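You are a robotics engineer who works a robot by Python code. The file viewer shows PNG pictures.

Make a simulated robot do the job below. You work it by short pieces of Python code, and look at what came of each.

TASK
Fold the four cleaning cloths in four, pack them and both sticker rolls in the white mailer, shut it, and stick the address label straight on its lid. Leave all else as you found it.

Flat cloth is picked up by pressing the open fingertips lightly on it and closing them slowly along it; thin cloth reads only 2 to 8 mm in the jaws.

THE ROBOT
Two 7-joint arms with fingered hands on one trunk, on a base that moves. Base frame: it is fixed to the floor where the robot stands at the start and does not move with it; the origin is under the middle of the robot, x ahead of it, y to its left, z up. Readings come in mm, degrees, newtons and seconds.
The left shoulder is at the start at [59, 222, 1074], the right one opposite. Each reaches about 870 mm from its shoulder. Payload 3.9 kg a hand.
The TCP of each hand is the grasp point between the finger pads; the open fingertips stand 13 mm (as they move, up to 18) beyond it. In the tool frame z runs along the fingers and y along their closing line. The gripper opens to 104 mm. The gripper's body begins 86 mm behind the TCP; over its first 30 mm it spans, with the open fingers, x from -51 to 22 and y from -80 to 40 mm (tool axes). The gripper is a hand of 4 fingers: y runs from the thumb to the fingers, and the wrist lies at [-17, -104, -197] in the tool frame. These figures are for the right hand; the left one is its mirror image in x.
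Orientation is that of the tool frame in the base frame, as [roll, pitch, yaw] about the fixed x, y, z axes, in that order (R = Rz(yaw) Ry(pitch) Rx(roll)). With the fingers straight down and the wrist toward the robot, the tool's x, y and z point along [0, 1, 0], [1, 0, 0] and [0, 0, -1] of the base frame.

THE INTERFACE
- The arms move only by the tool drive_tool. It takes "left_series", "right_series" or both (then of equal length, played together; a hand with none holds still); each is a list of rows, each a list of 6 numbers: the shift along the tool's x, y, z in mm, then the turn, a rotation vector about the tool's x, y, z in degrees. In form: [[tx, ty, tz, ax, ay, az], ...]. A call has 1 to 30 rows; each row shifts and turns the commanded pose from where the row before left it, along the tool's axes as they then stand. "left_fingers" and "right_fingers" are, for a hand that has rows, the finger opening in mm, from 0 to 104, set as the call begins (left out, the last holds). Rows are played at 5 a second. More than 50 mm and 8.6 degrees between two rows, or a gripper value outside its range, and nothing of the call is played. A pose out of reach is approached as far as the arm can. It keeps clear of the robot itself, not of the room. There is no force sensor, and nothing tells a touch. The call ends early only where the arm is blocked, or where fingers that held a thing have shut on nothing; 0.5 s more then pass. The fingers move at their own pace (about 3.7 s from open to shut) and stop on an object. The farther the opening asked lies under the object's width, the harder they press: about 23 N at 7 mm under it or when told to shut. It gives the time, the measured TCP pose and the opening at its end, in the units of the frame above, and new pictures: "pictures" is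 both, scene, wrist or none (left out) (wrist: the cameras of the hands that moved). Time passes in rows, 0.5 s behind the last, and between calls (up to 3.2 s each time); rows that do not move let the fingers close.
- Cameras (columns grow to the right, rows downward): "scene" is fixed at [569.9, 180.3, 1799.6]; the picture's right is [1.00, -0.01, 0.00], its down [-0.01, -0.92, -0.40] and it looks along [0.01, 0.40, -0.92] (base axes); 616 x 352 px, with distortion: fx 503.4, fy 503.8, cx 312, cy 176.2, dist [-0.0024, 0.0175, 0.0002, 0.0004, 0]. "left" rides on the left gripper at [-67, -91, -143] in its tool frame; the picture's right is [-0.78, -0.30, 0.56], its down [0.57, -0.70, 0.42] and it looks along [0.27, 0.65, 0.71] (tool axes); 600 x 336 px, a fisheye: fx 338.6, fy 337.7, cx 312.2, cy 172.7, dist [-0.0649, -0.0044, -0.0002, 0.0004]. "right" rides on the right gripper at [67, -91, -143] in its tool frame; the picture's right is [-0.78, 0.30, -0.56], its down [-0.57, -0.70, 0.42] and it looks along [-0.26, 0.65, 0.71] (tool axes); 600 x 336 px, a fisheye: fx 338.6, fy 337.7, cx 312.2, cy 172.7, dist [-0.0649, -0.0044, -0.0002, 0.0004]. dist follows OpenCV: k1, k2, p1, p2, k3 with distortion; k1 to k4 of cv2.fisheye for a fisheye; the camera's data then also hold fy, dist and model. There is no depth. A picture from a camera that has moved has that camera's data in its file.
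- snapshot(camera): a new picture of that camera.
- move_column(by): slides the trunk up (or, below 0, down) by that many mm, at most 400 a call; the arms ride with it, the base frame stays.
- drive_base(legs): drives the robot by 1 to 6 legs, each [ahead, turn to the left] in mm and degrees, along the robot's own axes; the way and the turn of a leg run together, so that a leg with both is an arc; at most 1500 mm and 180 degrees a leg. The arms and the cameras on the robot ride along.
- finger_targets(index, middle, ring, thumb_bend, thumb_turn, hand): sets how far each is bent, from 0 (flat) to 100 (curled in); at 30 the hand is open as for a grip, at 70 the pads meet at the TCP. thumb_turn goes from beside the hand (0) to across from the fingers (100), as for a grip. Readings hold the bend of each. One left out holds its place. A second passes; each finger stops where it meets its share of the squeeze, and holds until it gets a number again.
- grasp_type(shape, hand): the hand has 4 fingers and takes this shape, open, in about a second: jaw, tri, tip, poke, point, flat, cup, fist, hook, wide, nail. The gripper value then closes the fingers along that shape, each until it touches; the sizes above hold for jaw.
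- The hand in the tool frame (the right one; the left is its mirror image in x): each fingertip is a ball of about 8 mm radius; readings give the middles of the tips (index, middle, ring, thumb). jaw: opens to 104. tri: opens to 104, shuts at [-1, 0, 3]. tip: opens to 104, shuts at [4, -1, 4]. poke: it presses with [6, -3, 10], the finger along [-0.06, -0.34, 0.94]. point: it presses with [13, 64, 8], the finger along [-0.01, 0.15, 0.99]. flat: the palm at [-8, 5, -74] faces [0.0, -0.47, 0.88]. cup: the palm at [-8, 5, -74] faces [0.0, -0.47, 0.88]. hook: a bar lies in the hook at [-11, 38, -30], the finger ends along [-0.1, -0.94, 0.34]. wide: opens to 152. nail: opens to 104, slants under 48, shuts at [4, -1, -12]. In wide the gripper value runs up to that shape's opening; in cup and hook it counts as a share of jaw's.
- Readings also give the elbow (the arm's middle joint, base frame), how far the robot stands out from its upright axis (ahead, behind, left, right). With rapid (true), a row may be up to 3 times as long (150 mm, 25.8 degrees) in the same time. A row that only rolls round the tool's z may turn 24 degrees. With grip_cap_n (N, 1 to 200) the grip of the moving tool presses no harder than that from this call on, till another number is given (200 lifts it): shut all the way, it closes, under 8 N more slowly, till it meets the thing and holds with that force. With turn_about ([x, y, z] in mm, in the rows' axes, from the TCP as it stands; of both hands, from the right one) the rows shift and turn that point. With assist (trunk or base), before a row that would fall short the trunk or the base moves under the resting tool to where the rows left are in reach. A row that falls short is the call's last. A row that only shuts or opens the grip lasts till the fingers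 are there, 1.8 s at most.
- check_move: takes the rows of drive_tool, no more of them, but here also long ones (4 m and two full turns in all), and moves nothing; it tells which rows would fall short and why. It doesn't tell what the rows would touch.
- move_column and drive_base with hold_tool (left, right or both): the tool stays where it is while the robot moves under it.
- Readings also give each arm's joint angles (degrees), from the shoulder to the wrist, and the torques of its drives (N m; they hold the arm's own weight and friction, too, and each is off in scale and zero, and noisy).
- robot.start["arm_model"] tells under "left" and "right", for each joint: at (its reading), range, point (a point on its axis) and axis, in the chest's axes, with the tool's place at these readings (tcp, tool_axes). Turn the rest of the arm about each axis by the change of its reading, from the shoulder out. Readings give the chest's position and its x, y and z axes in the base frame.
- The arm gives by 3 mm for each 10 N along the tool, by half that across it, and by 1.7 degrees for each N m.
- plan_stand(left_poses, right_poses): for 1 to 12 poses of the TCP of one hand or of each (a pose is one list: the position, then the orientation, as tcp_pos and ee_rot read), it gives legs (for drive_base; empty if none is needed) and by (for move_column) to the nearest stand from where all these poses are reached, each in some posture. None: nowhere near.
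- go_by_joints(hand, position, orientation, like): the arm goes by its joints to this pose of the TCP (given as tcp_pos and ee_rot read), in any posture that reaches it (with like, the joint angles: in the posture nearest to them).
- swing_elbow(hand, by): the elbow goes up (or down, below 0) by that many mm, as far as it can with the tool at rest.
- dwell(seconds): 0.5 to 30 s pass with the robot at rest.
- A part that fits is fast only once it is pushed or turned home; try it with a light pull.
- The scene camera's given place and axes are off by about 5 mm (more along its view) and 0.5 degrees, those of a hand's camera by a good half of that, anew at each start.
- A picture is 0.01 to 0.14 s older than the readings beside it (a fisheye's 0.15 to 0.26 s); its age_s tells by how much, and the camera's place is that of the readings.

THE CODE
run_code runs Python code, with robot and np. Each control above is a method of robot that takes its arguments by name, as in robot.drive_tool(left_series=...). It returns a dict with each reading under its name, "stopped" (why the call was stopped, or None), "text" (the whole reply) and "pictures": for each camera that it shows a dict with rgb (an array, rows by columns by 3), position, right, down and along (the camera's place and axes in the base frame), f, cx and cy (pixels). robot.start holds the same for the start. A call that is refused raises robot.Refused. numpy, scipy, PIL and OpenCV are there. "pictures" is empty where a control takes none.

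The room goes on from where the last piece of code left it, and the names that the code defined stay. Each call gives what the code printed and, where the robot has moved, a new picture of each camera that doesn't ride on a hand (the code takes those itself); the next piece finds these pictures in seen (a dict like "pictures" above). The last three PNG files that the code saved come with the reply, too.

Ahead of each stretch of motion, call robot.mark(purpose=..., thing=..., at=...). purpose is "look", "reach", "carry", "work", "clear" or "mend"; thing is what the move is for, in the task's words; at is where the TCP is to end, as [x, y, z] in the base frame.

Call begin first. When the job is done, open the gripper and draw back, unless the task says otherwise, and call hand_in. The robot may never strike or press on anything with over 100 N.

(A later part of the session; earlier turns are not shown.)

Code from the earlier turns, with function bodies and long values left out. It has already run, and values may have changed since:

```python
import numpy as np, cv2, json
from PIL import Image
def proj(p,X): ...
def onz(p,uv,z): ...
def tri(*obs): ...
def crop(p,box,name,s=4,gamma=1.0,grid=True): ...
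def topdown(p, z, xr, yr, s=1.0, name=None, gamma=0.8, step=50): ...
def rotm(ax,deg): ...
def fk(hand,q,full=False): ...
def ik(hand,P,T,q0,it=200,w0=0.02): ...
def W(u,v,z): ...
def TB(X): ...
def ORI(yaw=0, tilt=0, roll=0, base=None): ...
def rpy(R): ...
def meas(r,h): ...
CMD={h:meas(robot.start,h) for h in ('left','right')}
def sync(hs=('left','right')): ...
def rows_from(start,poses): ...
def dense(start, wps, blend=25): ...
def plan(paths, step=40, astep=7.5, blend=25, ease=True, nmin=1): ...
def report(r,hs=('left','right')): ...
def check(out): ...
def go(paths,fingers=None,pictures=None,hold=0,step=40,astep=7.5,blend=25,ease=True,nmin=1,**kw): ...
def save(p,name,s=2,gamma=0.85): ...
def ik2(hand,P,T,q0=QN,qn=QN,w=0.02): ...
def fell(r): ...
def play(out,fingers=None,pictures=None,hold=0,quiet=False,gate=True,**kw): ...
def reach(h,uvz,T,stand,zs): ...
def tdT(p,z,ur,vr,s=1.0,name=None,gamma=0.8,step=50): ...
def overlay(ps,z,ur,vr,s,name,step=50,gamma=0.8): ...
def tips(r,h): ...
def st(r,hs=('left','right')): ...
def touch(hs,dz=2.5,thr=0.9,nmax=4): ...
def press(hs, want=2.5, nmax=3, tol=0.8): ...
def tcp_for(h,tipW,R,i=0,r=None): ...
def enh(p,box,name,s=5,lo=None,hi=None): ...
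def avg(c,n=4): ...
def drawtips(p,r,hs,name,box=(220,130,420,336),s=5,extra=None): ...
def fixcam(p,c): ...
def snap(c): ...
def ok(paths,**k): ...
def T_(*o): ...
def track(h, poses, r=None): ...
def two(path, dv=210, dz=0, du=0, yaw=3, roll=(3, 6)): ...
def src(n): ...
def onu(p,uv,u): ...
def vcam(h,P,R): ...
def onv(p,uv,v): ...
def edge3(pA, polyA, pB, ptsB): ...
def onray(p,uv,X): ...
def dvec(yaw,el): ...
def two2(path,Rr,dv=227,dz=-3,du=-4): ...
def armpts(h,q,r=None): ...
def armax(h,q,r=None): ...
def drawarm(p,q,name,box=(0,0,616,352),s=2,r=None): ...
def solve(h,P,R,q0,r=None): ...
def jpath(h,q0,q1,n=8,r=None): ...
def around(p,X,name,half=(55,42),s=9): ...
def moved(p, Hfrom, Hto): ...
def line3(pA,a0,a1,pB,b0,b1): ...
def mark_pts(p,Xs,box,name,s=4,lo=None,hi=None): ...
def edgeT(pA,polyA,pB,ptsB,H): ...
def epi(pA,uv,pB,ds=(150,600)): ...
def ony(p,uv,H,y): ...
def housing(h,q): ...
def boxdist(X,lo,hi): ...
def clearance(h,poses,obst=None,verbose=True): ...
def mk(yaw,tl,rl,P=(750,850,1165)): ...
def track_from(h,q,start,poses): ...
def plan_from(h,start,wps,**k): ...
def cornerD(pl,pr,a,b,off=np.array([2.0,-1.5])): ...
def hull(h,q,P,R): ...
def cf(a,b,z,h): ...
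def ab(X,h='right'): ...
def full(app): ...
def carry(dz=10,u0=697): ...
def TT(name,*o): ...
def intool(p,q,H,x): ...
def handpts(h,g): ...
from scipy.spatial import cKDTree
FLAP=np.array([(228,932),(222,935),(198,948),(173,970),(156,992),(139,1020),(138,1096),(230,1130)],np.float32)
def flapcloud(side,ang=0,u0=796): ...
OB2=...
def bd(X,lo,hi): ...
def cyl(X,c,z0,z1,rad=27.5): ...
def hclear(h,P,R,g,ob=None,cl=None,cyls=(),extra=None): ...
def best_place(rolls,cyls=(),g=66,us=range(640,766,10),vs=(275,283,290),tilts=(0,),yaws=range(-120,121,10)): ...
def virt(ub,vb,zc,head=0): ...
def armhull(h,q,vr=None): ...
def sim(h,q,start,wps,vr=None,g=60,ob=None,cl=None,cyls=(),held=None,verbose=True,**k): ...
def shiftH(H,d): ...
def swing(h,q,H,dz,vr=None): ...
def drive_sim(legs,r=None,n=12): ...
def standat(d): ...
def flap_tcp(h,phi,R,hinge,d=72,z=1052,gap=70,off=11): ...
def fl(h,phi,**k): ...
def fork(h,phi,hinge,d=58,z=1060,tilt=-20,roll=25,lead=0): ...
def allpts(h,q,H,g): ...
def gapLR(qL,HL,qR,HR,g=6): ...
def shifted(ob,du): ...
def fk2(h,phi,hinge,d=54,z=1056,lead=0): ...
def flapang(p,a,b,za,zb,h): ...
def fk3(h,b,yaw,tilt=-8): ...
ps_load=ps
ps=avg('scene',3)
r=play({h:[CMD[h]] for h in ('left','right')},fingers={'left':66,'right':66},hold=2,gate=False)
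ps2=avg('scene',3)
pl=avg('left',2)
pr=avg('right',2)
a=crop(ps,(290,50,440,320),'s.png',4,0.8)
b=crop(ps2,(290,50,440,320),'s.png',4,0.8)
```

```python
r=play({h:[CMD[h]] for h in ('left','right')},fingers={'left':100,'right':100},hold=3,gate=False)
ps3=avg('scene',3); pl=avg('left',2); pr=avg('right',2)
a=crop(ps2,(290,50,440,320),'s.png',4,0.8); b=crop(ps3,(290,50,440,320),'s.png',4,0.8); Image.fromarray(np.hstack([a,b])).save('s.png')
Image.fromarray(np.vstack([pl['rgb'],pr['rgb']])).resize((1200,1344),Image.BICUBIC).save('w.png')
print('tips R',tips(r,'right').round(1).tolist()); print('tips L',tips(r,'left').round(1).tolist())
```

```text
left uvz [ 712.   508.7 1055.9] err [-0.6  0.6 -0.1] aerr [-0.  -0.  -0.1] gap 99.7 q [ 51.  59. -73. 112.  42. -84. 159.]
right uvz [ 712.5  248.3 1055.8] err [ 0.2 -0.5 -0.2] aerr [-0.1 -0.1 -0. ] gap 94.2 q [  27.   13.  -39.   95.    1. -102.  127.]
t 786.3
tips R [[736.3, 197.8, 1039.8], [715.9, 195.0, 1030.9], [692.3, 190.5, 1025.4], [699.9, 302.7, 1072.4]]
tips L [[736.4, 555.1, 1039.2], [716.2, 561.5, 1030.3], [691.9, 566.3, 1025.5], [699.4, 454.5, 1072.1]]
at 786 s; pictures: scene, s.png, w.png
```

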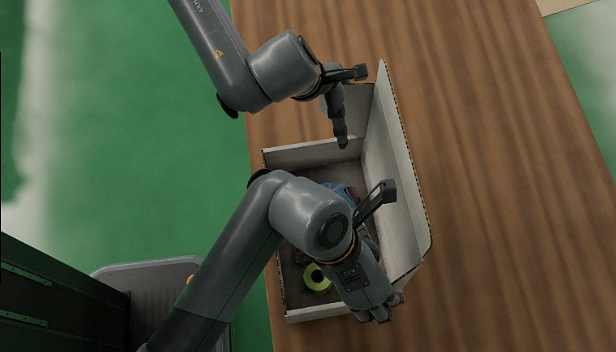

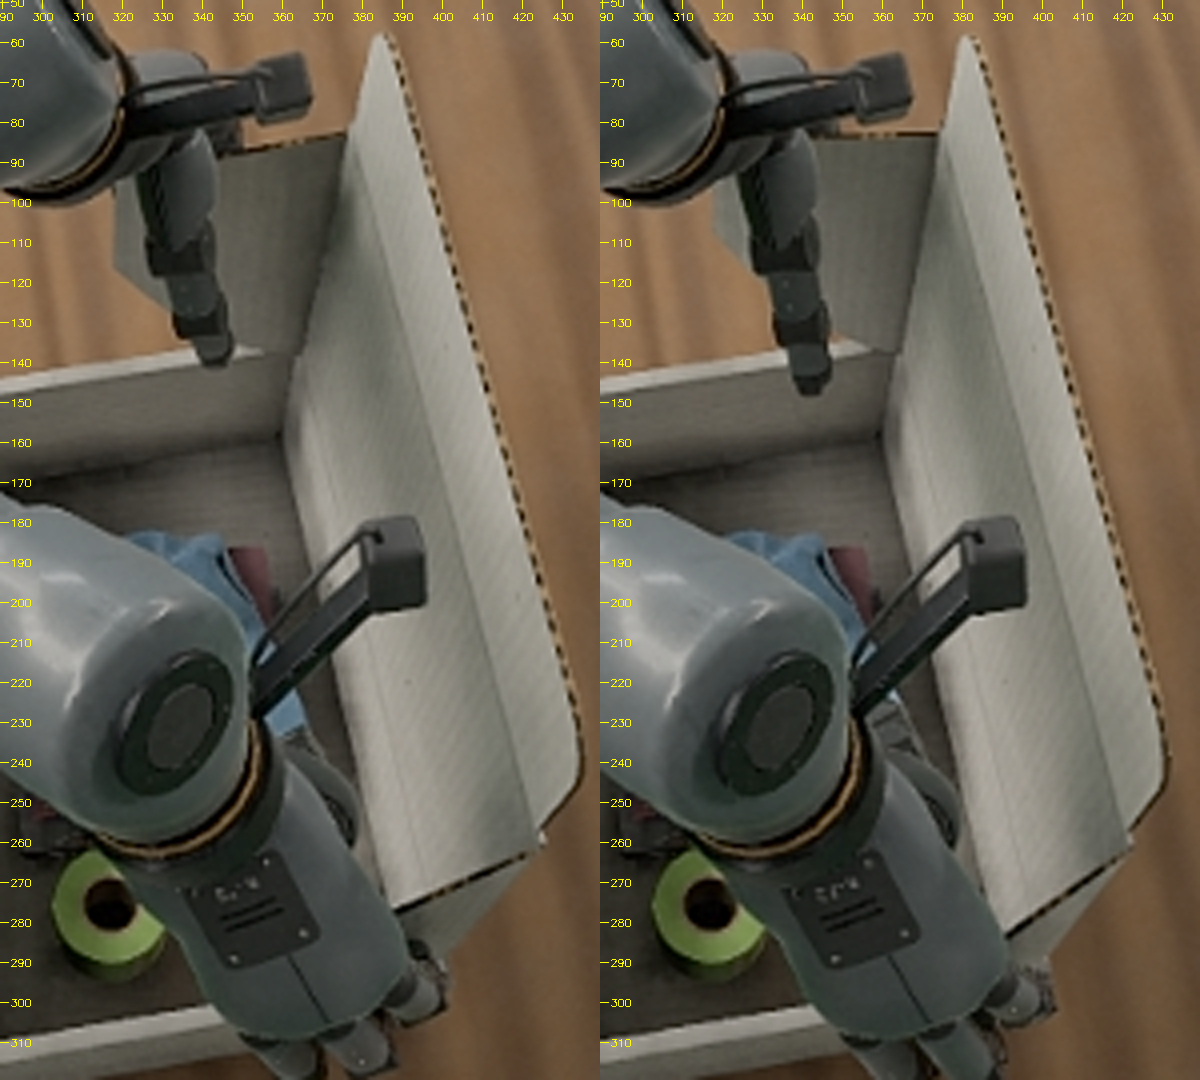

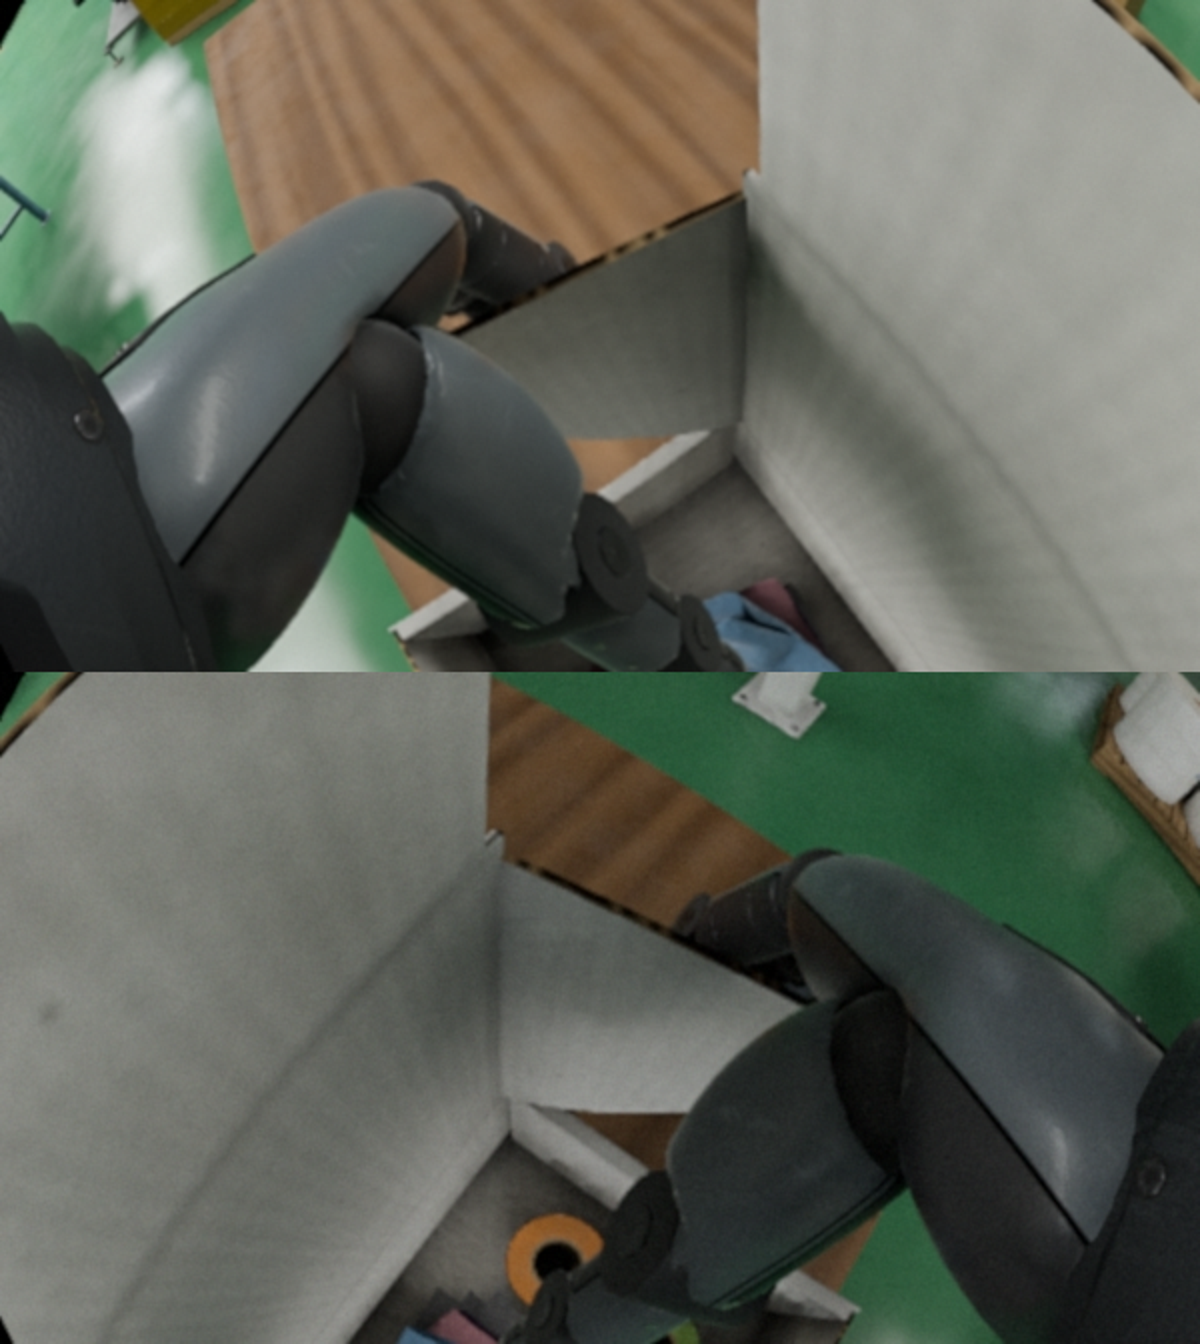

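```python
flapang(ps3,(420,263),(391,283.5),1128,1113,'right'); flapang(ps3,(373.5,83),(343,84),1128,1111,'left')
flapang(pr,(252,94),(403,167),1128,1102,'right')
flapang(pl,(371,97),(231,166),1126,1100,'left')
print(r['right_fingertips'],r['left_fingertips'],r['right_bend'],r['left_bend'])
for h,hg,phi in (('right',(762,234),68),('left',(762,525),68)):
    sg=1 if h=='right' else -1; a=np.radians(phi); n=np.array([np.cos(a),-sg*np.sin(a)]); e=np.array([-np.sin(a),-sg*np.cos(a)])
    print(h,[(round((t[:2]-hg)@e),round((t[:2]-hg)@n,1)) for t in tips(r,h)])
```

```text
right root [ 761.2  233.6 1128. ] pt [ 719.1  215.5 1113. ] phi 66.8 len 46
left root [ 759.7  526.7 1128. ] pt [ 714.8  543.8 1111. ] phi 69.2 len 48
right root [ 762.7  234.5 1128. ] pt [ 697.6  208.2 1102. ] phi 68.0 len 70
left root [ 760.9  523.5 1126. ] pt [ 700.   548.5 1100. ] phi 67.7 len 66
[[11.6, 56.8, 2.6], [-10.8, 57.8, 4.0], [-35.2, 58.6, 1.0], [-0.5, -58.2, 1.3]] [[-12.3, 53.4, 4.7], [10.2, 57.7, 4.9], [35.1, 58.4, 1.0], [0.6, -58.0, 1.7]] [33.0, 32.0, 31.0, 34.0, 98.0] [33.0, 31.0, 31.0, 31.0, 98.0]
right [(37, np.float64(23.9)), (57, np.float64(18.9)), (81, np.float64(14.2)), (32, np.float64(-86.9))]
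left [(35, np.float64(18.3)), (56, np.float64(16.7)), (80, np.float64(12.1)), (32, np.float64(-88.8))]
at 786 s; pictures: none, as the robot has not moved
```

```python
UH,ZH=762.,928.; VH={'right':233.,'left':526.}
def lidpt(h,d,s,phi,th,off=0,uh=None):
    sg=1 if h=='right' else -1; a=np.radians(phi); t=np.radians(th); uh=UH if uh is None else uh
    f=d*np.sin(a)-off*np.cos(a); lat=-d*np.cos(a)-off*np.sin(a)
    return np.array([uh-s*np.sin(t)-f*np.cos(t),VH[h]+sg*lat,ZH+s*np.cos(t)-f*np.sin(t)])
_g=np.array([(230-v,z-930) for v in np.arange(136,232,4) for z in np.arange(930,1133,4) if cv2.pointPolygonTest(FLAP,(float(v),float(z)),True)>-1.5])
def boxcloud(phi,th,psi=0):
    out={h:cKDTree(np.array([lidpt(h,d,s,phi,th) for d,s in _g])) for h in ('right','left')}
    t=np.radians(th); p=np.radians(th+psi); L=[(UH-s*np.sin(t),ZH+s*np.cos(t)) for s in np.arange(0,205,5)]
    L+=[(L[-1][0]-s*np.sin(p),L[-1][1]+s*np.cos(p)) for s in np.arange(5,83,5)]
    out['lid']=cKDTree(np.array([(u,v,z) for u,z in L for v in np.arange(231,529,5)]))
    return out
OB5={k:v for k,v in shifted(OB2,-30).items() if k!='lid'}; OB5['disp']=OB2['disp']; OB5['back']=((759,217,823),(766,537,928))
IDX=np.array([7.2,5,4.])
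def sidepose(h,phi,th,o,d=62,s=152):
    sg=1 if h=='right' else -1; R=ORI(sg*o[0],o[1],sg*o[2])
    return (W(*lidpt(h,d,s,phi,th,off=9.5))-R@(IDX*[sg,1,1]),R)
best=[]
for yaw in (0,15,30,45,60):
    for tilt in (-10,0,15,30):
        for roll in (25,35,45,55):
            m=[]
            for phi,th in ((68,0),(100,0),(100,30),(100,60)):
                P,R=sidepose('right',phi,th,(yaw,tilt,roll)); cl=boxcloud(phi,th) if (phi,th) not in globals().setdefault('_bc',{}) else _bc[(phi,th)]; _bc[(phi,th)]=cl
                hp=handpts('right',-4); X=TB(P+hp[:,:3]@R.T); rad=hp[:,3]; keep=np.ones(len(X),bool); keep[[3,4]]=False
                m.append(((cl['right'].query(X)[0]-rad-1.5)[keep].min(),(cl['lid'].query(X)[0]-rad-1.5).min(),(bd(X,*OB5['wallR'])-rad).min()))
            m=np.array(m).min(0); best.append((round(min(m[0]+2,m[2]),1),yaw,tilt,roll,m.round().tolist()))
for b in sorted(best,reverse=True)[:14]: print(b)
```

```text
(np.float64(4.5), 0, 30, 35, [3.0, 20.0, 5.0])
(np.float64(3.7), 0, 15, 35, [2.0, 17.0, 4.0])
(np.float64(3.3), 0, 30, 25, [1.0, 11.0, 8.0])
(np.float64(3.3), 0, 0, 35, [2.0, 16.0, 3.0])
(np.float64(3.3), 0, -10, 35, [1.0, 15.0, 3.0])
(np.float64(2.7), 0, 15, 25, [1.0, 7.0, 9.0])
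(np.float64(2.5), 15, 30, 25, [0.0, 11.0, 8.0])
(np.float64(2.5), 0, -10, 25, [0.0, 5.0, 8.0])
(np.float64(2.3), 0, 0, 25, [0.0, 5.0, 8.0])
(np.float64(2.1), 15, 0, 35, [0.0, 8.0, 2.0])
(np.float64(2.0), 15, 30, 35, [5.0, 18.0, 2.0])
(np.float64(1.5), 15, 15, 35, [3.0, 13.0, 1.0])
(np.float64(1.4), 15, -10, 35, [-1.0, 6.0, 3.0])
(np.float64(1.3), 30, 30, 25, [-1.0, 10.0, 5.0])
at 786 s; pictures: none, as the robot has not moved
```

```python
IDX=np.array([7.7,15,3.7]); SO=(0,5,35)
def tippose(h,X,o,tip):
    sg=1 if h=='right' else -1; R=ORI(sg*o[0],o[1],sg*o[2]); return (W(*X)-R@(np.array(tip)*[sg,1,1]),R)
def mir(h,u,dv,z): return (u,VH[h]+(dv if h=='right' else -dv),z)
outp={}
for h in ('left','right'):
    outp[h]=[tippose(h,mir(h,730,-42,1052),(-50,-10,18),(11,52,3)),tippose(h,mir(h,722,-50,1062),(-20,-3,22),(11,44,3)),tippose(h,mir(h,712,-58,1072),(0,3,32),(10,32,3)),tippose(h,mir(h,704,-46,1080),SO,IDX)]
    print([TB(x[0]).round().tolist() for x in outp[h]])
cl68=boxcloud(68,0); res={}
for h in ('left','right'):
    q=np.array(r[h+'_joint angles']); H=CMD[h]
    for k,g in enumerate((95,75,55,30)):
        q,H,_=sim(h,q,H,outp[h][k:k+1],g=g,ob=OB5,cl=cl68,step=10,astep=4)
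    w=[sidepose(h,68,0,SO),sidepose(h,85,0,SO),sidepose(h,101,0,SO)]+[sidepose(h,101,t,SO) for t in (10,20,30,40,50,57)]
    res[h]=sim(h,q,H,w,g=12,ob=OB5,cl={},step=10)
print(ok(outp))
```

```text
[[688.0, 536.0, 1060.0], [677.0, 572.0, 1063.0], [680.0, 594.0, 1068.0], [689.0, 580.0, 1077.0]]
[[688.0, 223.0, 1060.0], [677.0, 187.0, 1063.0], [680.0, 165.0, 1068.0], [689.0, 179.0, 1077.0]]
left 9 rows; err 0.0 q [ 50.  71. -78. 121.  33. -71. 137.] elbow [ 386.  800. 1364.] |J6|min 71.0 {'left': (-1, 0, 14), 'lid': (28, 0, 28)}
left 9 rows; err 0.0 q [ 44.  85. -81. 122.  18. -39. 118.] elbow [ 330.  836. 1403.] |J6|min 39.0 {'left': (11, 0, 4)}
left 7 rows; err 0.0 q [ 31.  88. -71. 109.   5.  -2. 116.] elbow [ 300.  846. 1398.] |J6|min 2.0 {'left': (16, 0, 4)}
left 3 rows; err 0.0 q [ 26.  86. -65. 108.   4.  -1. 116.] elbow [ 297.  845. 1382.] |J6|min 1.0 {'left': (11, 2, 4)}
left 22 rows; err 0.0 q [ -7.  64. -45. 105. -21.  -6. 113.] elbow [ 211.  819. 1263.] |J6|min 2.0 {'front': (18, 21, 18), 'wallL': (11, 21, 14)}
right 9 rows; err 0.0 q [ 23.  26. -42. 107.   6. -93. 104.] elbow [ 321.   16. 1173.] |J6|min 93.0 {'right': (1, 0, 14), 'lid': (28, 0, 28)}
right 9 rows; err 0.0 q [ 15.  44. -38. 117.  17. -66.  80.] elbow [ 273.  -62. 1203.] |J6|min 66.0 {'right': (11, 0, 4)}
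right 7 rows; err 0.0 q [ 12.  57. -35. 114.  44. -38.  55.] elbow [ 254. -109. 1247.] |J6|min 38.0 {'right': (16, 0, 4)}
right 3 rows; err 0.0 q [ 13.  55. -35. 114.  44. -35.  55.] elbow [ 258. -103. 1241.] |J6|min 35.0 {'right': (11, 2, 4)}
right 22 rows; err 0.0 q [ -7.  42. -40. 112.  17. -26.  57.] elbow [ 168.  -55. 1182.] |J6|min 26.0 {'front': (18, 21, 18), 'wallR': (8, 21, 14)}
ok
at 786 s; pictures: scene
```

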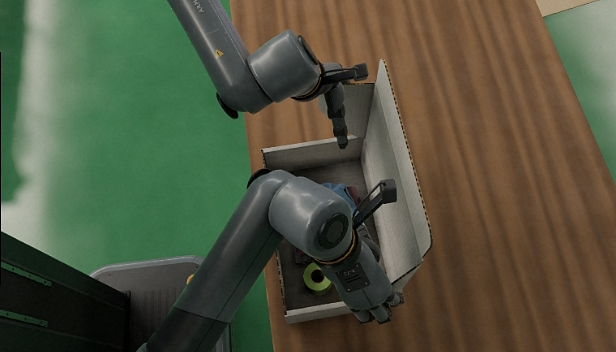

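```python
for SO in ((0,25,32),(0,32,30)):
  outp={}
  for h in ('left','right'):
    outp[h]=[tippose(h,mir(h,730,-46,1052),(-52,-6,18),(11,52,3)),tippose(h,mir(h,722,-56,1066),(-24,8,22),(11,44,3)),tippose(h,mir(h,712,-60,1078),(-4,SO[1]-5,30),(10,32,3)),tippose(h,mir(h,704,-46,1080),SO,IDX)]
  print(SO)
  for h in ('left','right'):
    q=np.array(r[h+'_joint angles']); H=CMD[h]
    for k,g in enumerate((95,75,55,30)):
        q,H,_=sim(h,q,H,outp[h][k:k+1],g=g,ob=OB5,cl=cl68,step=10,astep=4)
    w=[sidepose(h,68,0,SO),sidepose(h,85,0,SO),sidepose(h,101,0,SO)]+[sidepose(h,101,t,SO) for t in (10,20,30,40,50,56)]
    res[h]=sim(h,q,H,w,g=12,ob=OB5,cl={},step=10)
  print(ok(outp))
```

```text
(0, 25, 32)
left 9 rows; err 0.0 q [ 50.  69. -81. 120.  28. -75. 141.] elbow [ 392.  795. 1359.] |J6|min 75.0 {'left': (0, 0, 14), 'lid': (28, 0, 28)}
left 9 rows; err 0.0 q [ 41.  83. -85. 121.  -5. -46. 135.] elbow [ 329.  835. 1389.] |J6|min 46.0 {'left': (15, 0, 4)}
left 8 rows; err 0.8 q [ -0.  74. -33. 101. -74.  -2. 172.] elbow [ 243.  842. 1317.] |J6|min 2.0 {'left': (21, 0, 4)}
left 3 rows; err 0.0 q [ -9.  52. -14.  97. -73.  14. 148.] elbow [ 204.  792. 1225.] |J6|min 4.0 {'left': (10, 2, 18)}
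left 22 rows; err 0.0 q [-26.  20.  -8.  95. -71.  21. 111.] elbow [ 100.  665. 1156.] |J6|min 1.0 {'front': (13, 21, 18), 'wallL': (11, 21, 18)}
right 9 rows; err 0.0 q [ 23.  27. -45. 106.   1. -93. 107.] elbow [ 321.   17. 1173.] |J6|min 93.0 {'right': (1, 0, 14), 'lid': (28, 0, 28)}
right 9 rows; err 0.0 q [ 13.  46. -46. 117.  -3. -61.  93.] elbow [ 261.  -71. 1207.] |J6|min 61.0 {'right': (15, 0, 4)}
right 8 rows; err 0.0 q [  6.  56. -41. 111.  -5. -21.  88.] elbow [ 224. -107. 1237.] |J6|min 21.0 {'right': (21, 0, 4)}
right 3 rows; err 0.0 q [  6.  53. -39. 107.  -8. -12.  86.] elbow [ 225.  -98. 1226.] |J6|min 12.0 {'right': (10, 2, 18)}
right 22 rows; err 0.0 q [-17.  29. -33. 100. -29.  -1.  76.] elbow [ 115.    2. 1156.] |J6|min 1.0 {'front': (13, 21, 18), 'wallR': (11, 21, 18)}
ok
(0, 32, 30)
left 9 rows; err 0.0 q [ 50.  69. -81. 120.  28. -75. 141.] elbow [ 392.  795. 1359.] |J6|min 75.0 {'left': (0, 0, 14), 'lid': (28, 0, 28)}
left 9 rows; err 0.0 q [ 41.  83. -85. 121.  -5. -46. 135.] elbow [ 329.  835. 1389.] |J6|min 46.0 {'left': (15, 0, 4)}
left 9 rows; err 14.6 q [  8.  80. -45. 100. -93. -14. 172.] elbow [ 264.  846. 1343.] |J6|min 11.0 {'left': (21, 0, 4)}
left 3 rows; err 19.2 q [ 30.  85. -70.  99. -94. -26. 172.] elbow [ 305.  843. 1380.] |J6|min 18.0 {'left': (10, 2, 18)}
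left 22 rows; err 18.0 q [ 20.  71. -82.  94. -91. -44. 172.] elbow [ 297.  824. 1302.] |J6|min 18.0 {'front': (12, 21, 18), 'wallL': (9, 21, 18)}
right 9 rows; err 0.0 q [ 23.  27. -45. 106.   1. -93. 107.] elbow [ 321.   17. 1173.] |J6|min 93.0 {'right': (1, 0, 14), 'lid': (28, 0, 28)}
right 9 rows; err 0.0 q [ 13.  46. -46. 117.  -3. -61.  93.] elbow [ 261.  -71. 1207.] |J6|min 61.0 {'right': (15, 0, 4)}
right 9 rows; err 0.0 q [  0.  49. -36. 106. -21. -14.  92.] elbow [ 202.  -85. 1208.] |J6|min 14.0 {'right': (21, 0, 4)}
right 3 rows; err 0.0 q [  0.  45. -33. 104. -25.  -7.  90.] elbow [ 203.  -71. 1195.] |J6|min 7.0 {'right': (10, 2, 18)}
right 22 rows; err 0.0 q [-22.  17. -25.  95. -42.   9.  73.] elbow [  92.   58. 1142.] |J6|min 1.0 {'front': (12, 21, 18), 'wallR': (9, 21, 18)}
ok
at 786 s; pictures: scene
```

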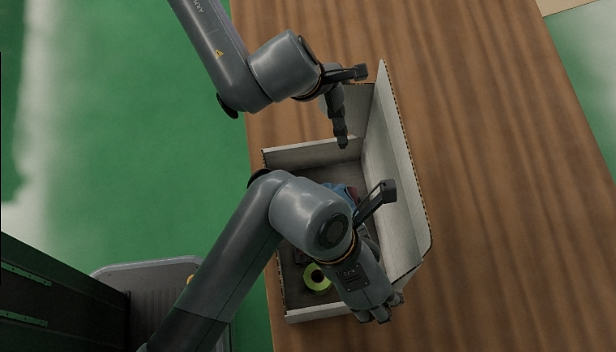

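```python
for SO in ((0,-12,32),(-10,-14,32)):
  outp={}
  for h in ('left','right'):
    outp[h]=[tippose(h,mir(h,731,-48,1050),(-54,-16,18),(11,52,3)),tippose(h,mir(h,722,-56,1066),(-28,-14,22),(11,44,3)),tippose(h,mir(h,712,-60,1078),(SO[0]-4,SO[1],30),(10,32,3)),tippose(h,mir(h,704,-46,1080),SO,IDX)]
  print(SO)
  for h in ('left','right'):
    q=np.array(r[h+'_joint angles']); H=CMD[h]
    for k,g in enumerate((95,75,55,30)):
        q,H,_=sim(h,q,H,outp[h][k:k+1],g=g,ob=OB5,cl=cl68,step=10,astep=4)
    w=[sidepose(h,68,0,SO),sidepose(h,85,0,SO),sidepose(h,101,0,SO)]+[sidepose(h,101,t,SO) for t in (10,20,30,40,50,56)]
    res[h]=sim(h,q,H,w,g=12,ob=OB5,cl={},step=10)
  print(ok(outp))
  for phi,th in ((68,0),(101,0),(101,30),(101,56)):
    P,R=sidepose('right',phi,th,SO); cl=boxcloud(phi,th); hp=handpts('right',14); X=TB(P+hp[:,:3]@R.T); d=cl['right'].query(X)[0]-hp[:,3]-1.5
    print(phi,th,[(int(i),round(d[i])) for i in np.argsort(d)[:4]],'lid',round((cl['lid'].query(X)[0]-hp[:,3]).min()))
```

```text
(0, -12, 32)
left 7 rows; err 0.0 q [ 49.  71. -75. 119.  41. -70. 136.] elbow [ 384.  802. 1367.] |J6|min 70.0 {'left': (0, 0, 14), 'lid': (28, 0, 28)}
left 8 rows; err 0.0 q [ 47.  85. -76. 122.  42. -45. 111.] elbow [ 338.  832. 1407.] |J6|min 45.0 {'left': (17, 0, 4)}
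left 7 rows; err 0.0 q [ 52.  90. -81. 116.  73. -23.  67.] elbow [ 327.  837. 1435.] |J6|min 23.0 {'left': (20, 0, 18)}
left 3 rows; err 0.0 q [ 54.  87. -81. 113.  84. -23.  55.] elbow [ 341.  831. 1429.] |J6|min 22.0 {'left': (11, 2, 4)}
left 22 rows; err 0.0 q [ 22.  78. -72. 115.  25. -17.  95.] elbow [ 298.  837. 1339.] |J6|min 17.0 {'front': (29, 21, 14), 'wallL': (15, 21, 14)}
right 7 rows; err 0.0 q [ 23.  24. -38. 106.  10. -95. 105.] elbow [ 324.   25. 1171.] |J6|min 95.0 {'right': (2, 0, 14), 'lid': (28, 0, 28)}
right 8 rows; err 0.0 q [ 17.  36. -32. 114.  24. -80.  80.] elbow [ 291.  -34. 1187.] |J6|min 80.0 {'right': (17, 0, 4)}
right 7 rows; err 0.0 q [ 15.  44. -24. 112.  49. -66.  52.] elbow [ 279.  -67. 1209.] |J6|min 66.0 {'right': (20, 0, 18)}
right 3 rows; err 0.0 q [ 18.  42. -24. 109.  54. -65.  47.] elbow [ 293.  -60. 1209.] |J6|min 65.0 {'right': (11, 2, 4)}
right 22 rows; err 0.0 q [ -0.  38. -35. 114.  34. -51.  51.] elbow [ 203.  -43. 1173.] |J6|min 51.0 {'front': (27, 21, 14), 'wallR': (12, 21, 14)}
ok
68 0 [(18, -5), (4, -2), (3, 8), (17, 9)] lid 44
101 0 [(4, -2), (3, 2), (2, 7), (18, 12)] lid 31
101 30 [(4, -2), (3, 1), (2, 5), (18, 11)] lid 18
101 56 [(4, -3), (3, 1), (2, 4), (18, 10)] lid 14
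(-10, -14, 32)
left 7 rows; err 0.0 q [ 49.  71. -75. 119.  41. -70. 136.] elbow [ 384.  802. 1367.] |J6|min 70.0 {'left': (0, 0, 14), 'lid': (28, 0, 28)}
left 8 rows; err 0.0 q [ 47.  85. -76. 122.  42. -45. 111.] elbow [ 338.  832. 1407.] |J6|min 45.0 {'left': (17, 0, 4)}
left 5 rows; err 0.0 q [ 48.  90. -78. 119.  56. -26.  90.] elbow [ 321.  839. 1428.] |J6|min 26.0 {'left': (20, 0, 18)}
left 2 rows; err 0.0 q [ 50.  88. -79. 117.  64. -24.  82.] elbow [ 332.  835. 1424.] |J6|min 24.0 {'left': (7, 1, 18)}
left 22 rows; err 0.0 q [ 20.  77. -71. 116.  13. -23. 113.] elbow [ 292.  837. 1334.] |J6|min 23.0 {'front': (24, 21, 14), 'wallL': (15, 21, 14)}
right 7 rows; err 0.0 q [ 23.  24. -38. 106.  10. -95. 105.] elbow [ 324.   25. 1171.] |J6|min 95.0 {'right': (2, 0, 14), 'lid': (28, 0, 28)}
right 8 rows; err 0.0 q [ 17.  36. -32. 114.  24. -80.  80.] elbow [ 291.  -34. 1187.] |J6|min 80.0 {'right': (17, 0, 4)}
right 5 rows; err 0.0 q [ 14.  41. -24. 114.  40. -69.  64.] elbow [ 274.  -56. 1198.] |J6|min 69.0 {'right': (20, 0, 18)}
right 2 rows; err 0.0 q [ 16.  40. -25. 111.  44. -67.  60.] elbow [ 284.  -53. 1199.] |J6|min 67.0 {'right': (7, 1, 18)}
right 22 rows; err 0.0 q [ -2.  36. -36. 115.  24. -53.  65.] elbow [ 191.  -34. 1166.] |J6|min 53.0 {'front': (22, 21, 14), 'wallR': (12, 21, 14)}
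ok
68 0 [(18, -9), (4, -2), (17, 6), (3, 10)] lid 48
101 0 [(4, -2), (3, 4), (18, 7), (2, 11)] lid 34
101 30 [(4, -2), (3, 3), (18, 6), (2, 9)] lid 23
101 56 [(4, -2), (3, 3), (18, 6), (2, 8)] lid 19
at 786 s; pictures: scene
```

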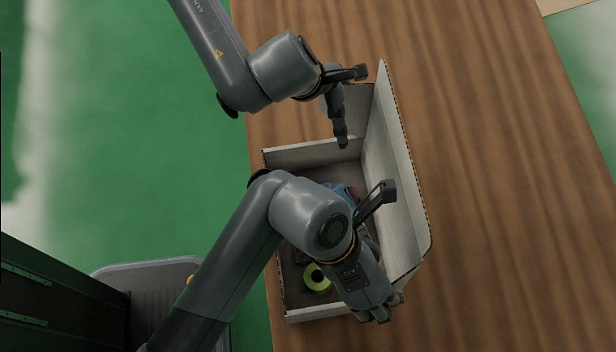

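```python
SO=(0,-12,37); IDX=np.array([9.5,26,3.5])
for phi,th in ((68,0),(85,0),(101,0),(101,15),(101,30),(101,45),(101,56)):
    P,R=sidepose('right',phi,th,SO); cl=boxcloud(phi,th); hp=handpts('right',36); X=TB(P+hp[:,:3]@R.T); d=cl['right'].query(X)[0]-hp[:,3]-1.5
    print(phi,th,[(int(i),round(d[i])) for i in np.argsort(d)[:4]],'lid',round((cl['lid'].query(X)[0]-hp[:,3]).min()),'rim',round((bd(X,*OB5['wallR'])-hp[:,3]).min()))
outp={}
for h in ('left','right'):
    outp[h]=[tippose(h,mir(h,731,-50,1048),(-56,-16,18),(11,52,3)),tippose(h,mir(h,722,-56,1066),(-28,-14,24),(11,44,3)),tippose(h,mir(h,712,-58,1078),(-5,-12,34),(10,34,3)),tippose(h,mir(h,702,-46,1080),SO,IDX)]
    q=np.array(r[h+'_joint angles']); H=CMD[h]
    for k,g in enumerate((90,70,50,38)):
        q,H,_=sim(h,q,H,outp[h][k:k+1],g=g,ob=OB5,cl=cl68,step=10,astep=4)
print(ok(outp))
```

```text
68 0 [(4, -1), (3, 10), (9, 12), (18, 13)] lid 49 rim 131
85 0 [(4, -1), (3, 8), (9, 14), (2, 17)] lid 42 rim 126
101 0 [(4, -1), (3, 5), (2, 11), (9, 15)] lid 35 rim 123
101 15 [(4, -1), (3, 5), (2, 10), (9, 15)] lid 30 rim 102
101 30 [(4, -1), (3, 4), (2, 9), (9, 16)] lid 26 rim 72
101 45 [(4, -1), (3, 4), (2, 9), (9, 16)] lid 23 rim 35
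101 56 [(4, -1), (3, 4), (2, 9), (9, 16)] lid 22 rim 9
left 7 rows; err 0.0 q [ 49.  71. -75. 119.  41. -71. 138.] elbow [ 386.  800. 1365.] |J6|min 71.0 {'left': (-2, 0, 14), 'lid': (28, 0, 28)}
left 8 rows; err 0.0 q [ 45.  85. -76. 122.  40. -43. 113.] elbow [ 334.  834. 1408.] |J6|min 43.0 {'left': (16, 0, 4)}
left 7 rows; err 0.0 q [ 52.  91. -83. 117.  74. -18.  68.] elbow [ 324.  838. 1437.] |J6|min 18.0 {'left': (18, 0, 18)}
left 2 rows; err 0.0 q [ 55.  90. -83. 114.  93. -18.  49.] elbow [ 332.  835. 1436.] |J6|min 17.0 {'left': (9, 1, 4)}
right 7 rows; err 0.0 q [ 23.  24. -38. 105.   9. -95. 106.] elbow [ 325.   28. 1170.] |J6|min 95.0 {'right': (-1, 0, 14), 'lid': (28, 0, 28)}
right 8 rows; err 0.0 q [ 16.  36. -31. 115.  24. -78.  81.] elbow [ 285.  -35. 1186.] |J6|min 78.0 {'right': (16, 0, 4)}
right 7 rows; err 0.0 q [ 13.  43. -23. 113.  51. -63.  53.] elbow [ 269.  -67. 1206.] |J6|min 63.0 {'right': (18, 0, 18)}
right 2 rows; err 0.0 q [ 14.  43. -22. 111.  57. -62.  47.] elbow [ 273.  -66. 1207.] |J6|min 62.0 {'right': (9, 1, 4)}
ok
at 786 s; pictures: scene
```

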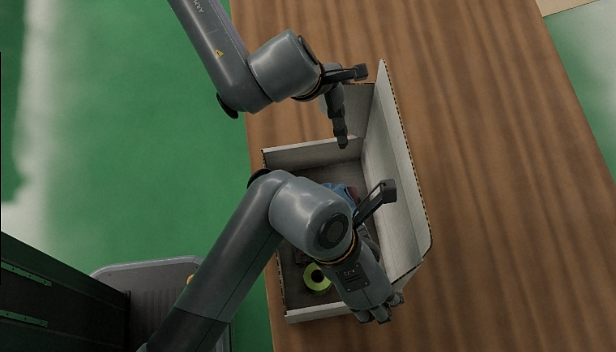

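```python
robot.mark(purpose='reach',thing='white mailer dust flaps',at=list(sidepose('right',68,0,SO)[0].round()))
r=go(outp,fingers={'left':36,'right':36},step=14,astep=6,blend=8)
print(r['right_fingertips'],r['left_fingertips']); print(tips(r,'right').round(1),tips(r,'left').round(1))
ps=avg('scene',3); pl=avg('left',2); pr=avg('right',2)
crop(ps,(230,0,490,352),'s.png',3,0.8)
Image.fromarray(np.vstack([pl['rgb'],pr['rgb']])).resize((1200,1344),Image.BICUBIC).save('w.png')
```

```text
left uvz [ 676.4  582.3 1082.9] err [0.4 0.6 0.4] aerr [-0.  -0.1 -0. ] gap 34.6 q [ 56.  90. -85. 114.  94. -17.  49.]
right uvz [ 675.7  176.9 1082.9] err [-0.3 -0.4  0.4] aerr [-0.2 -0.2 -0.2] gap 35.4 q [ 14.  44. -22. 111.  57. -62.  48.]
t 789.7
[[8.7, 26.6, 4.0], [-11.6, 25.3, 4.3], [-31.7, 26.2, 0.2], [-0.2, -27.5, 3.3]] [[-9.1, 26.0, 4.6], [12.0, 25.7, 4.1], [31.9, 26.2, -0.2], [-0.7, -27.1, 2.6]]
[[ 702.1  186.1 1079.4]
 [ 698.3  170.1 1067.6]
 [ 697.3  151.5 1058.8]
 [ 648.2  178.8 1085.8]] [[ 702.2  572.3 1079.3]
 [ 699.4  589.4 1067.3]
 [ 698.1  607.9 1058.9]
 [ 649.5  580.2 1086.9]]
at 790 s; pictures: scene, s.png, w.png
```

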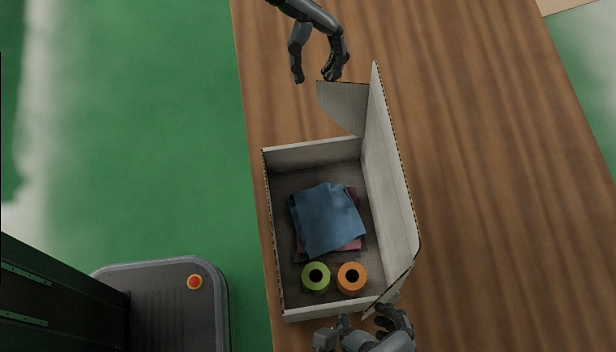

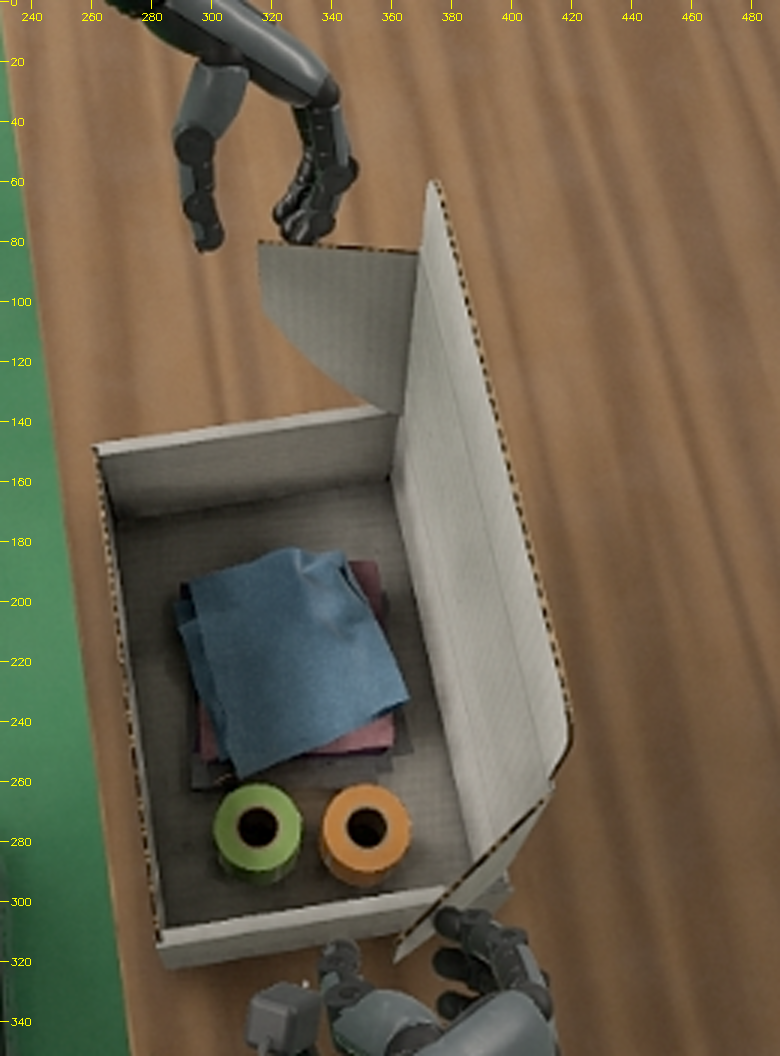

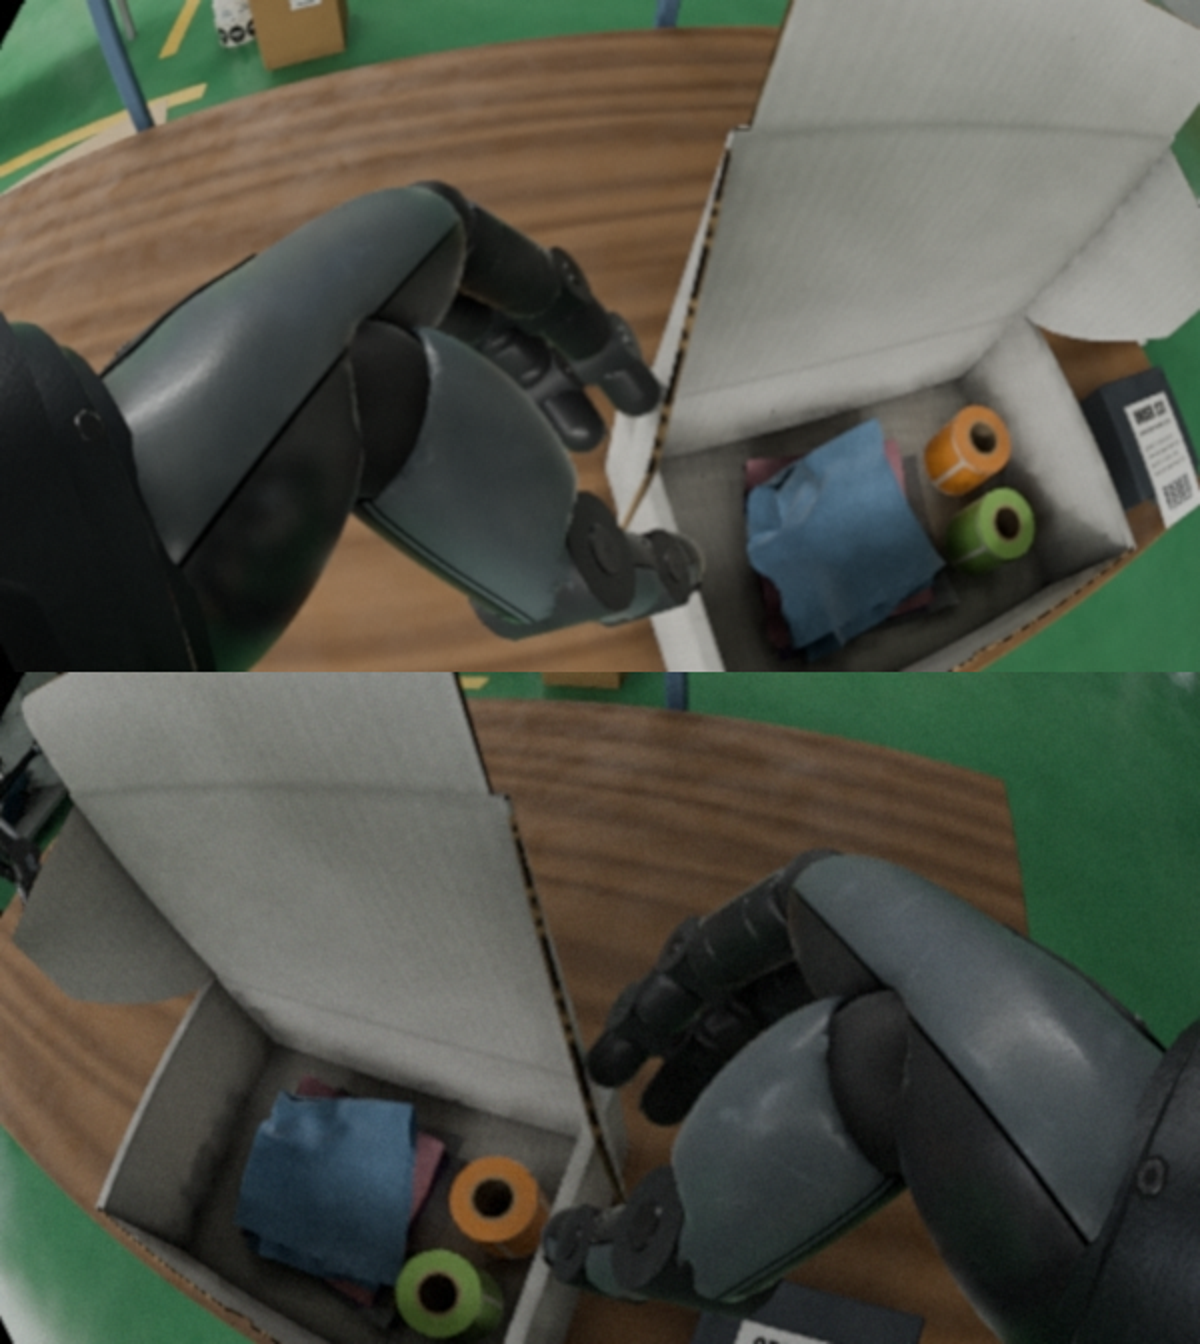

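```python
flapang(ps,(412.5,263.5),(362,315),1128,1095,'right'); flapang(ps,(368,83.5),(316,80),1128,1095,'left')
flapang(pr,(256,70),(310,265),1128,1094,'right')
flapang(pl,(365,72),(327,235),1126,1092,'left')
print('box scene',[TB(onz(ps,q,926)).round(1).tolist() for q in [(260.3,148),(282,313.5),(399,294),(361,134.5)]])
print('R cam: left wall front top',TB(onz(pr,(49,267),926)).round(1),'left crease foot',TB(onz(pr,(107,152),930)).round(1))
print('L cam: right wall front top',TB(onz(pl,(567,274),926)).round(1),'right crease foot',TB(onz(pl,(515,157),930)).round(1))
st(r)
```

```text
right root [ 751.1  234.5 1128. ] pt [ 673.9  183.2 1095. ] phi 56.4 len 93
left root [ 750.9  527.2 1128. ] pt [ 674.7  569.2 1095. ] phi 61.1 len 87
right root [ 748.7  227.5 1128. ] pt [ 658.2  170.7 1094. ] phi 57.9 len 107
left root [ 749.6  532.6 1126. ] pt [ 672.2  577.2 1092. ] phi 60.1 len 89
box scene [[[562.4, 545.7, 926.0]], [[560.9, 228.8, 926.0]], [[763.8, 228.8, 926.0]], [[761.3, 543.3, 926.0]]]
R cam: left wall front top [[560.6 547.4 926. ]] left crease foot [[761.7 533.5 930. ]]
L cam: right wall front top [[560.7 233.8 926. ]] right crease foot [[756.1 232.5 930. ]]
left err [0.4 0.6 0.4] tipz [1079.3 1067.3 1058.9 1086.9] gap 34.6 tq [10.93, 7.07, 7.71, 1.04, -0.74, 0.72, 0.06] bend [56.0, 56.0, 56.0, 57.0, 100.0]
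right err [-0.3 -0.4  0.4] tipz [1079.4 1067.6 1058.8 1085.8] gap 35.4 tq [9.47, 5.14, 7.03, 6.49, -0.65, 0.82, -0.03] bend [56.0, 56.0, 56.0, 56.0, 100.0]
at 790 s; pictures: none, as the robot has not moved
```

```python
VH={'right':230.,'left':532.}; UH=761.5; IDX=np.array([9,26.2,4.2])
print([TB(sidepose(h,p,3,SO,d=65,s=154)[0]-CMD[h][0]).round(1) for h,p in (('right',57),('left',60))])
pp={h:[sidepose(h,72,3,SO,d=63.5,s=154),sidepose(h,87,4,SO,d=62,s=154),sidepose(h,101,6,SO,d=60,s=154),sidepose(h,101,16,SO,d=60,s=154)] for h in ('left','right')}
print(ok(pp))
robot.mark(purpose='work',thing='white mailer lid',at=list(sidepose('right',101,57,SO,d=60,s=154)[0].round()))
r=go(pp,step=8,blend=6)
st(r); print(r['right_fingertips'][0],r['left_fingertips'][0])
ps=avg('scene',3); pl=avg('left',2); pr=avg('right',2)
crop(ps,(230,0,490,352),'s.png',3,0.8)
Image.fromarray(np.vstack([pl['rgb'],pr['rgb']])).resize((1200,1344),Image.BICUBIC).save('w.png')
```

```text
[array([ 2.2, -0.4,  0.1]), array([-0. ,  0.7, -0. ])]
ok
left uvz [ 635.2  540.2 1063.3] err [0.6 0.6 0.6] aerr [-0.1  0.1 -0.2] gap 35.1 q [ 46.  89. -82. 122.  58. -14.  80.]
right uvz [ 634.4  222.3 1062.2] err [-0.2 -0.1 -0.5] aerr [-0.2 -0.2 -0.3] gap 35.3 q [  8.  41. -27. 118.  47. -60.  54.]
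t 792.4
left err [0.6 0.6 0.6] tipz [1060.2 1047.6 1039.1 1067.3] gap 35.1 tq [10.45, 6.86, 6.95, 2.94, -0.69, 0.96, -0.12] bend [56.0, 56.0, 56.0, 57.0, 100.0]
right err [-0.2 -0.1 -0.5] tipz [1058.7 1046.9 1038.1 1065.1] gap 35.3 tq [8.05, 4.14, 6.32, 7.12, -0.47, 0.85, -0.11] bend [56.0, 56.0, 56.0, 56.0, 100.0]
[8.7, 26.6, 4.0] [-9.3, 25.4, 4.2]
at 792 s; pictures: scene, s.png, w.png
```

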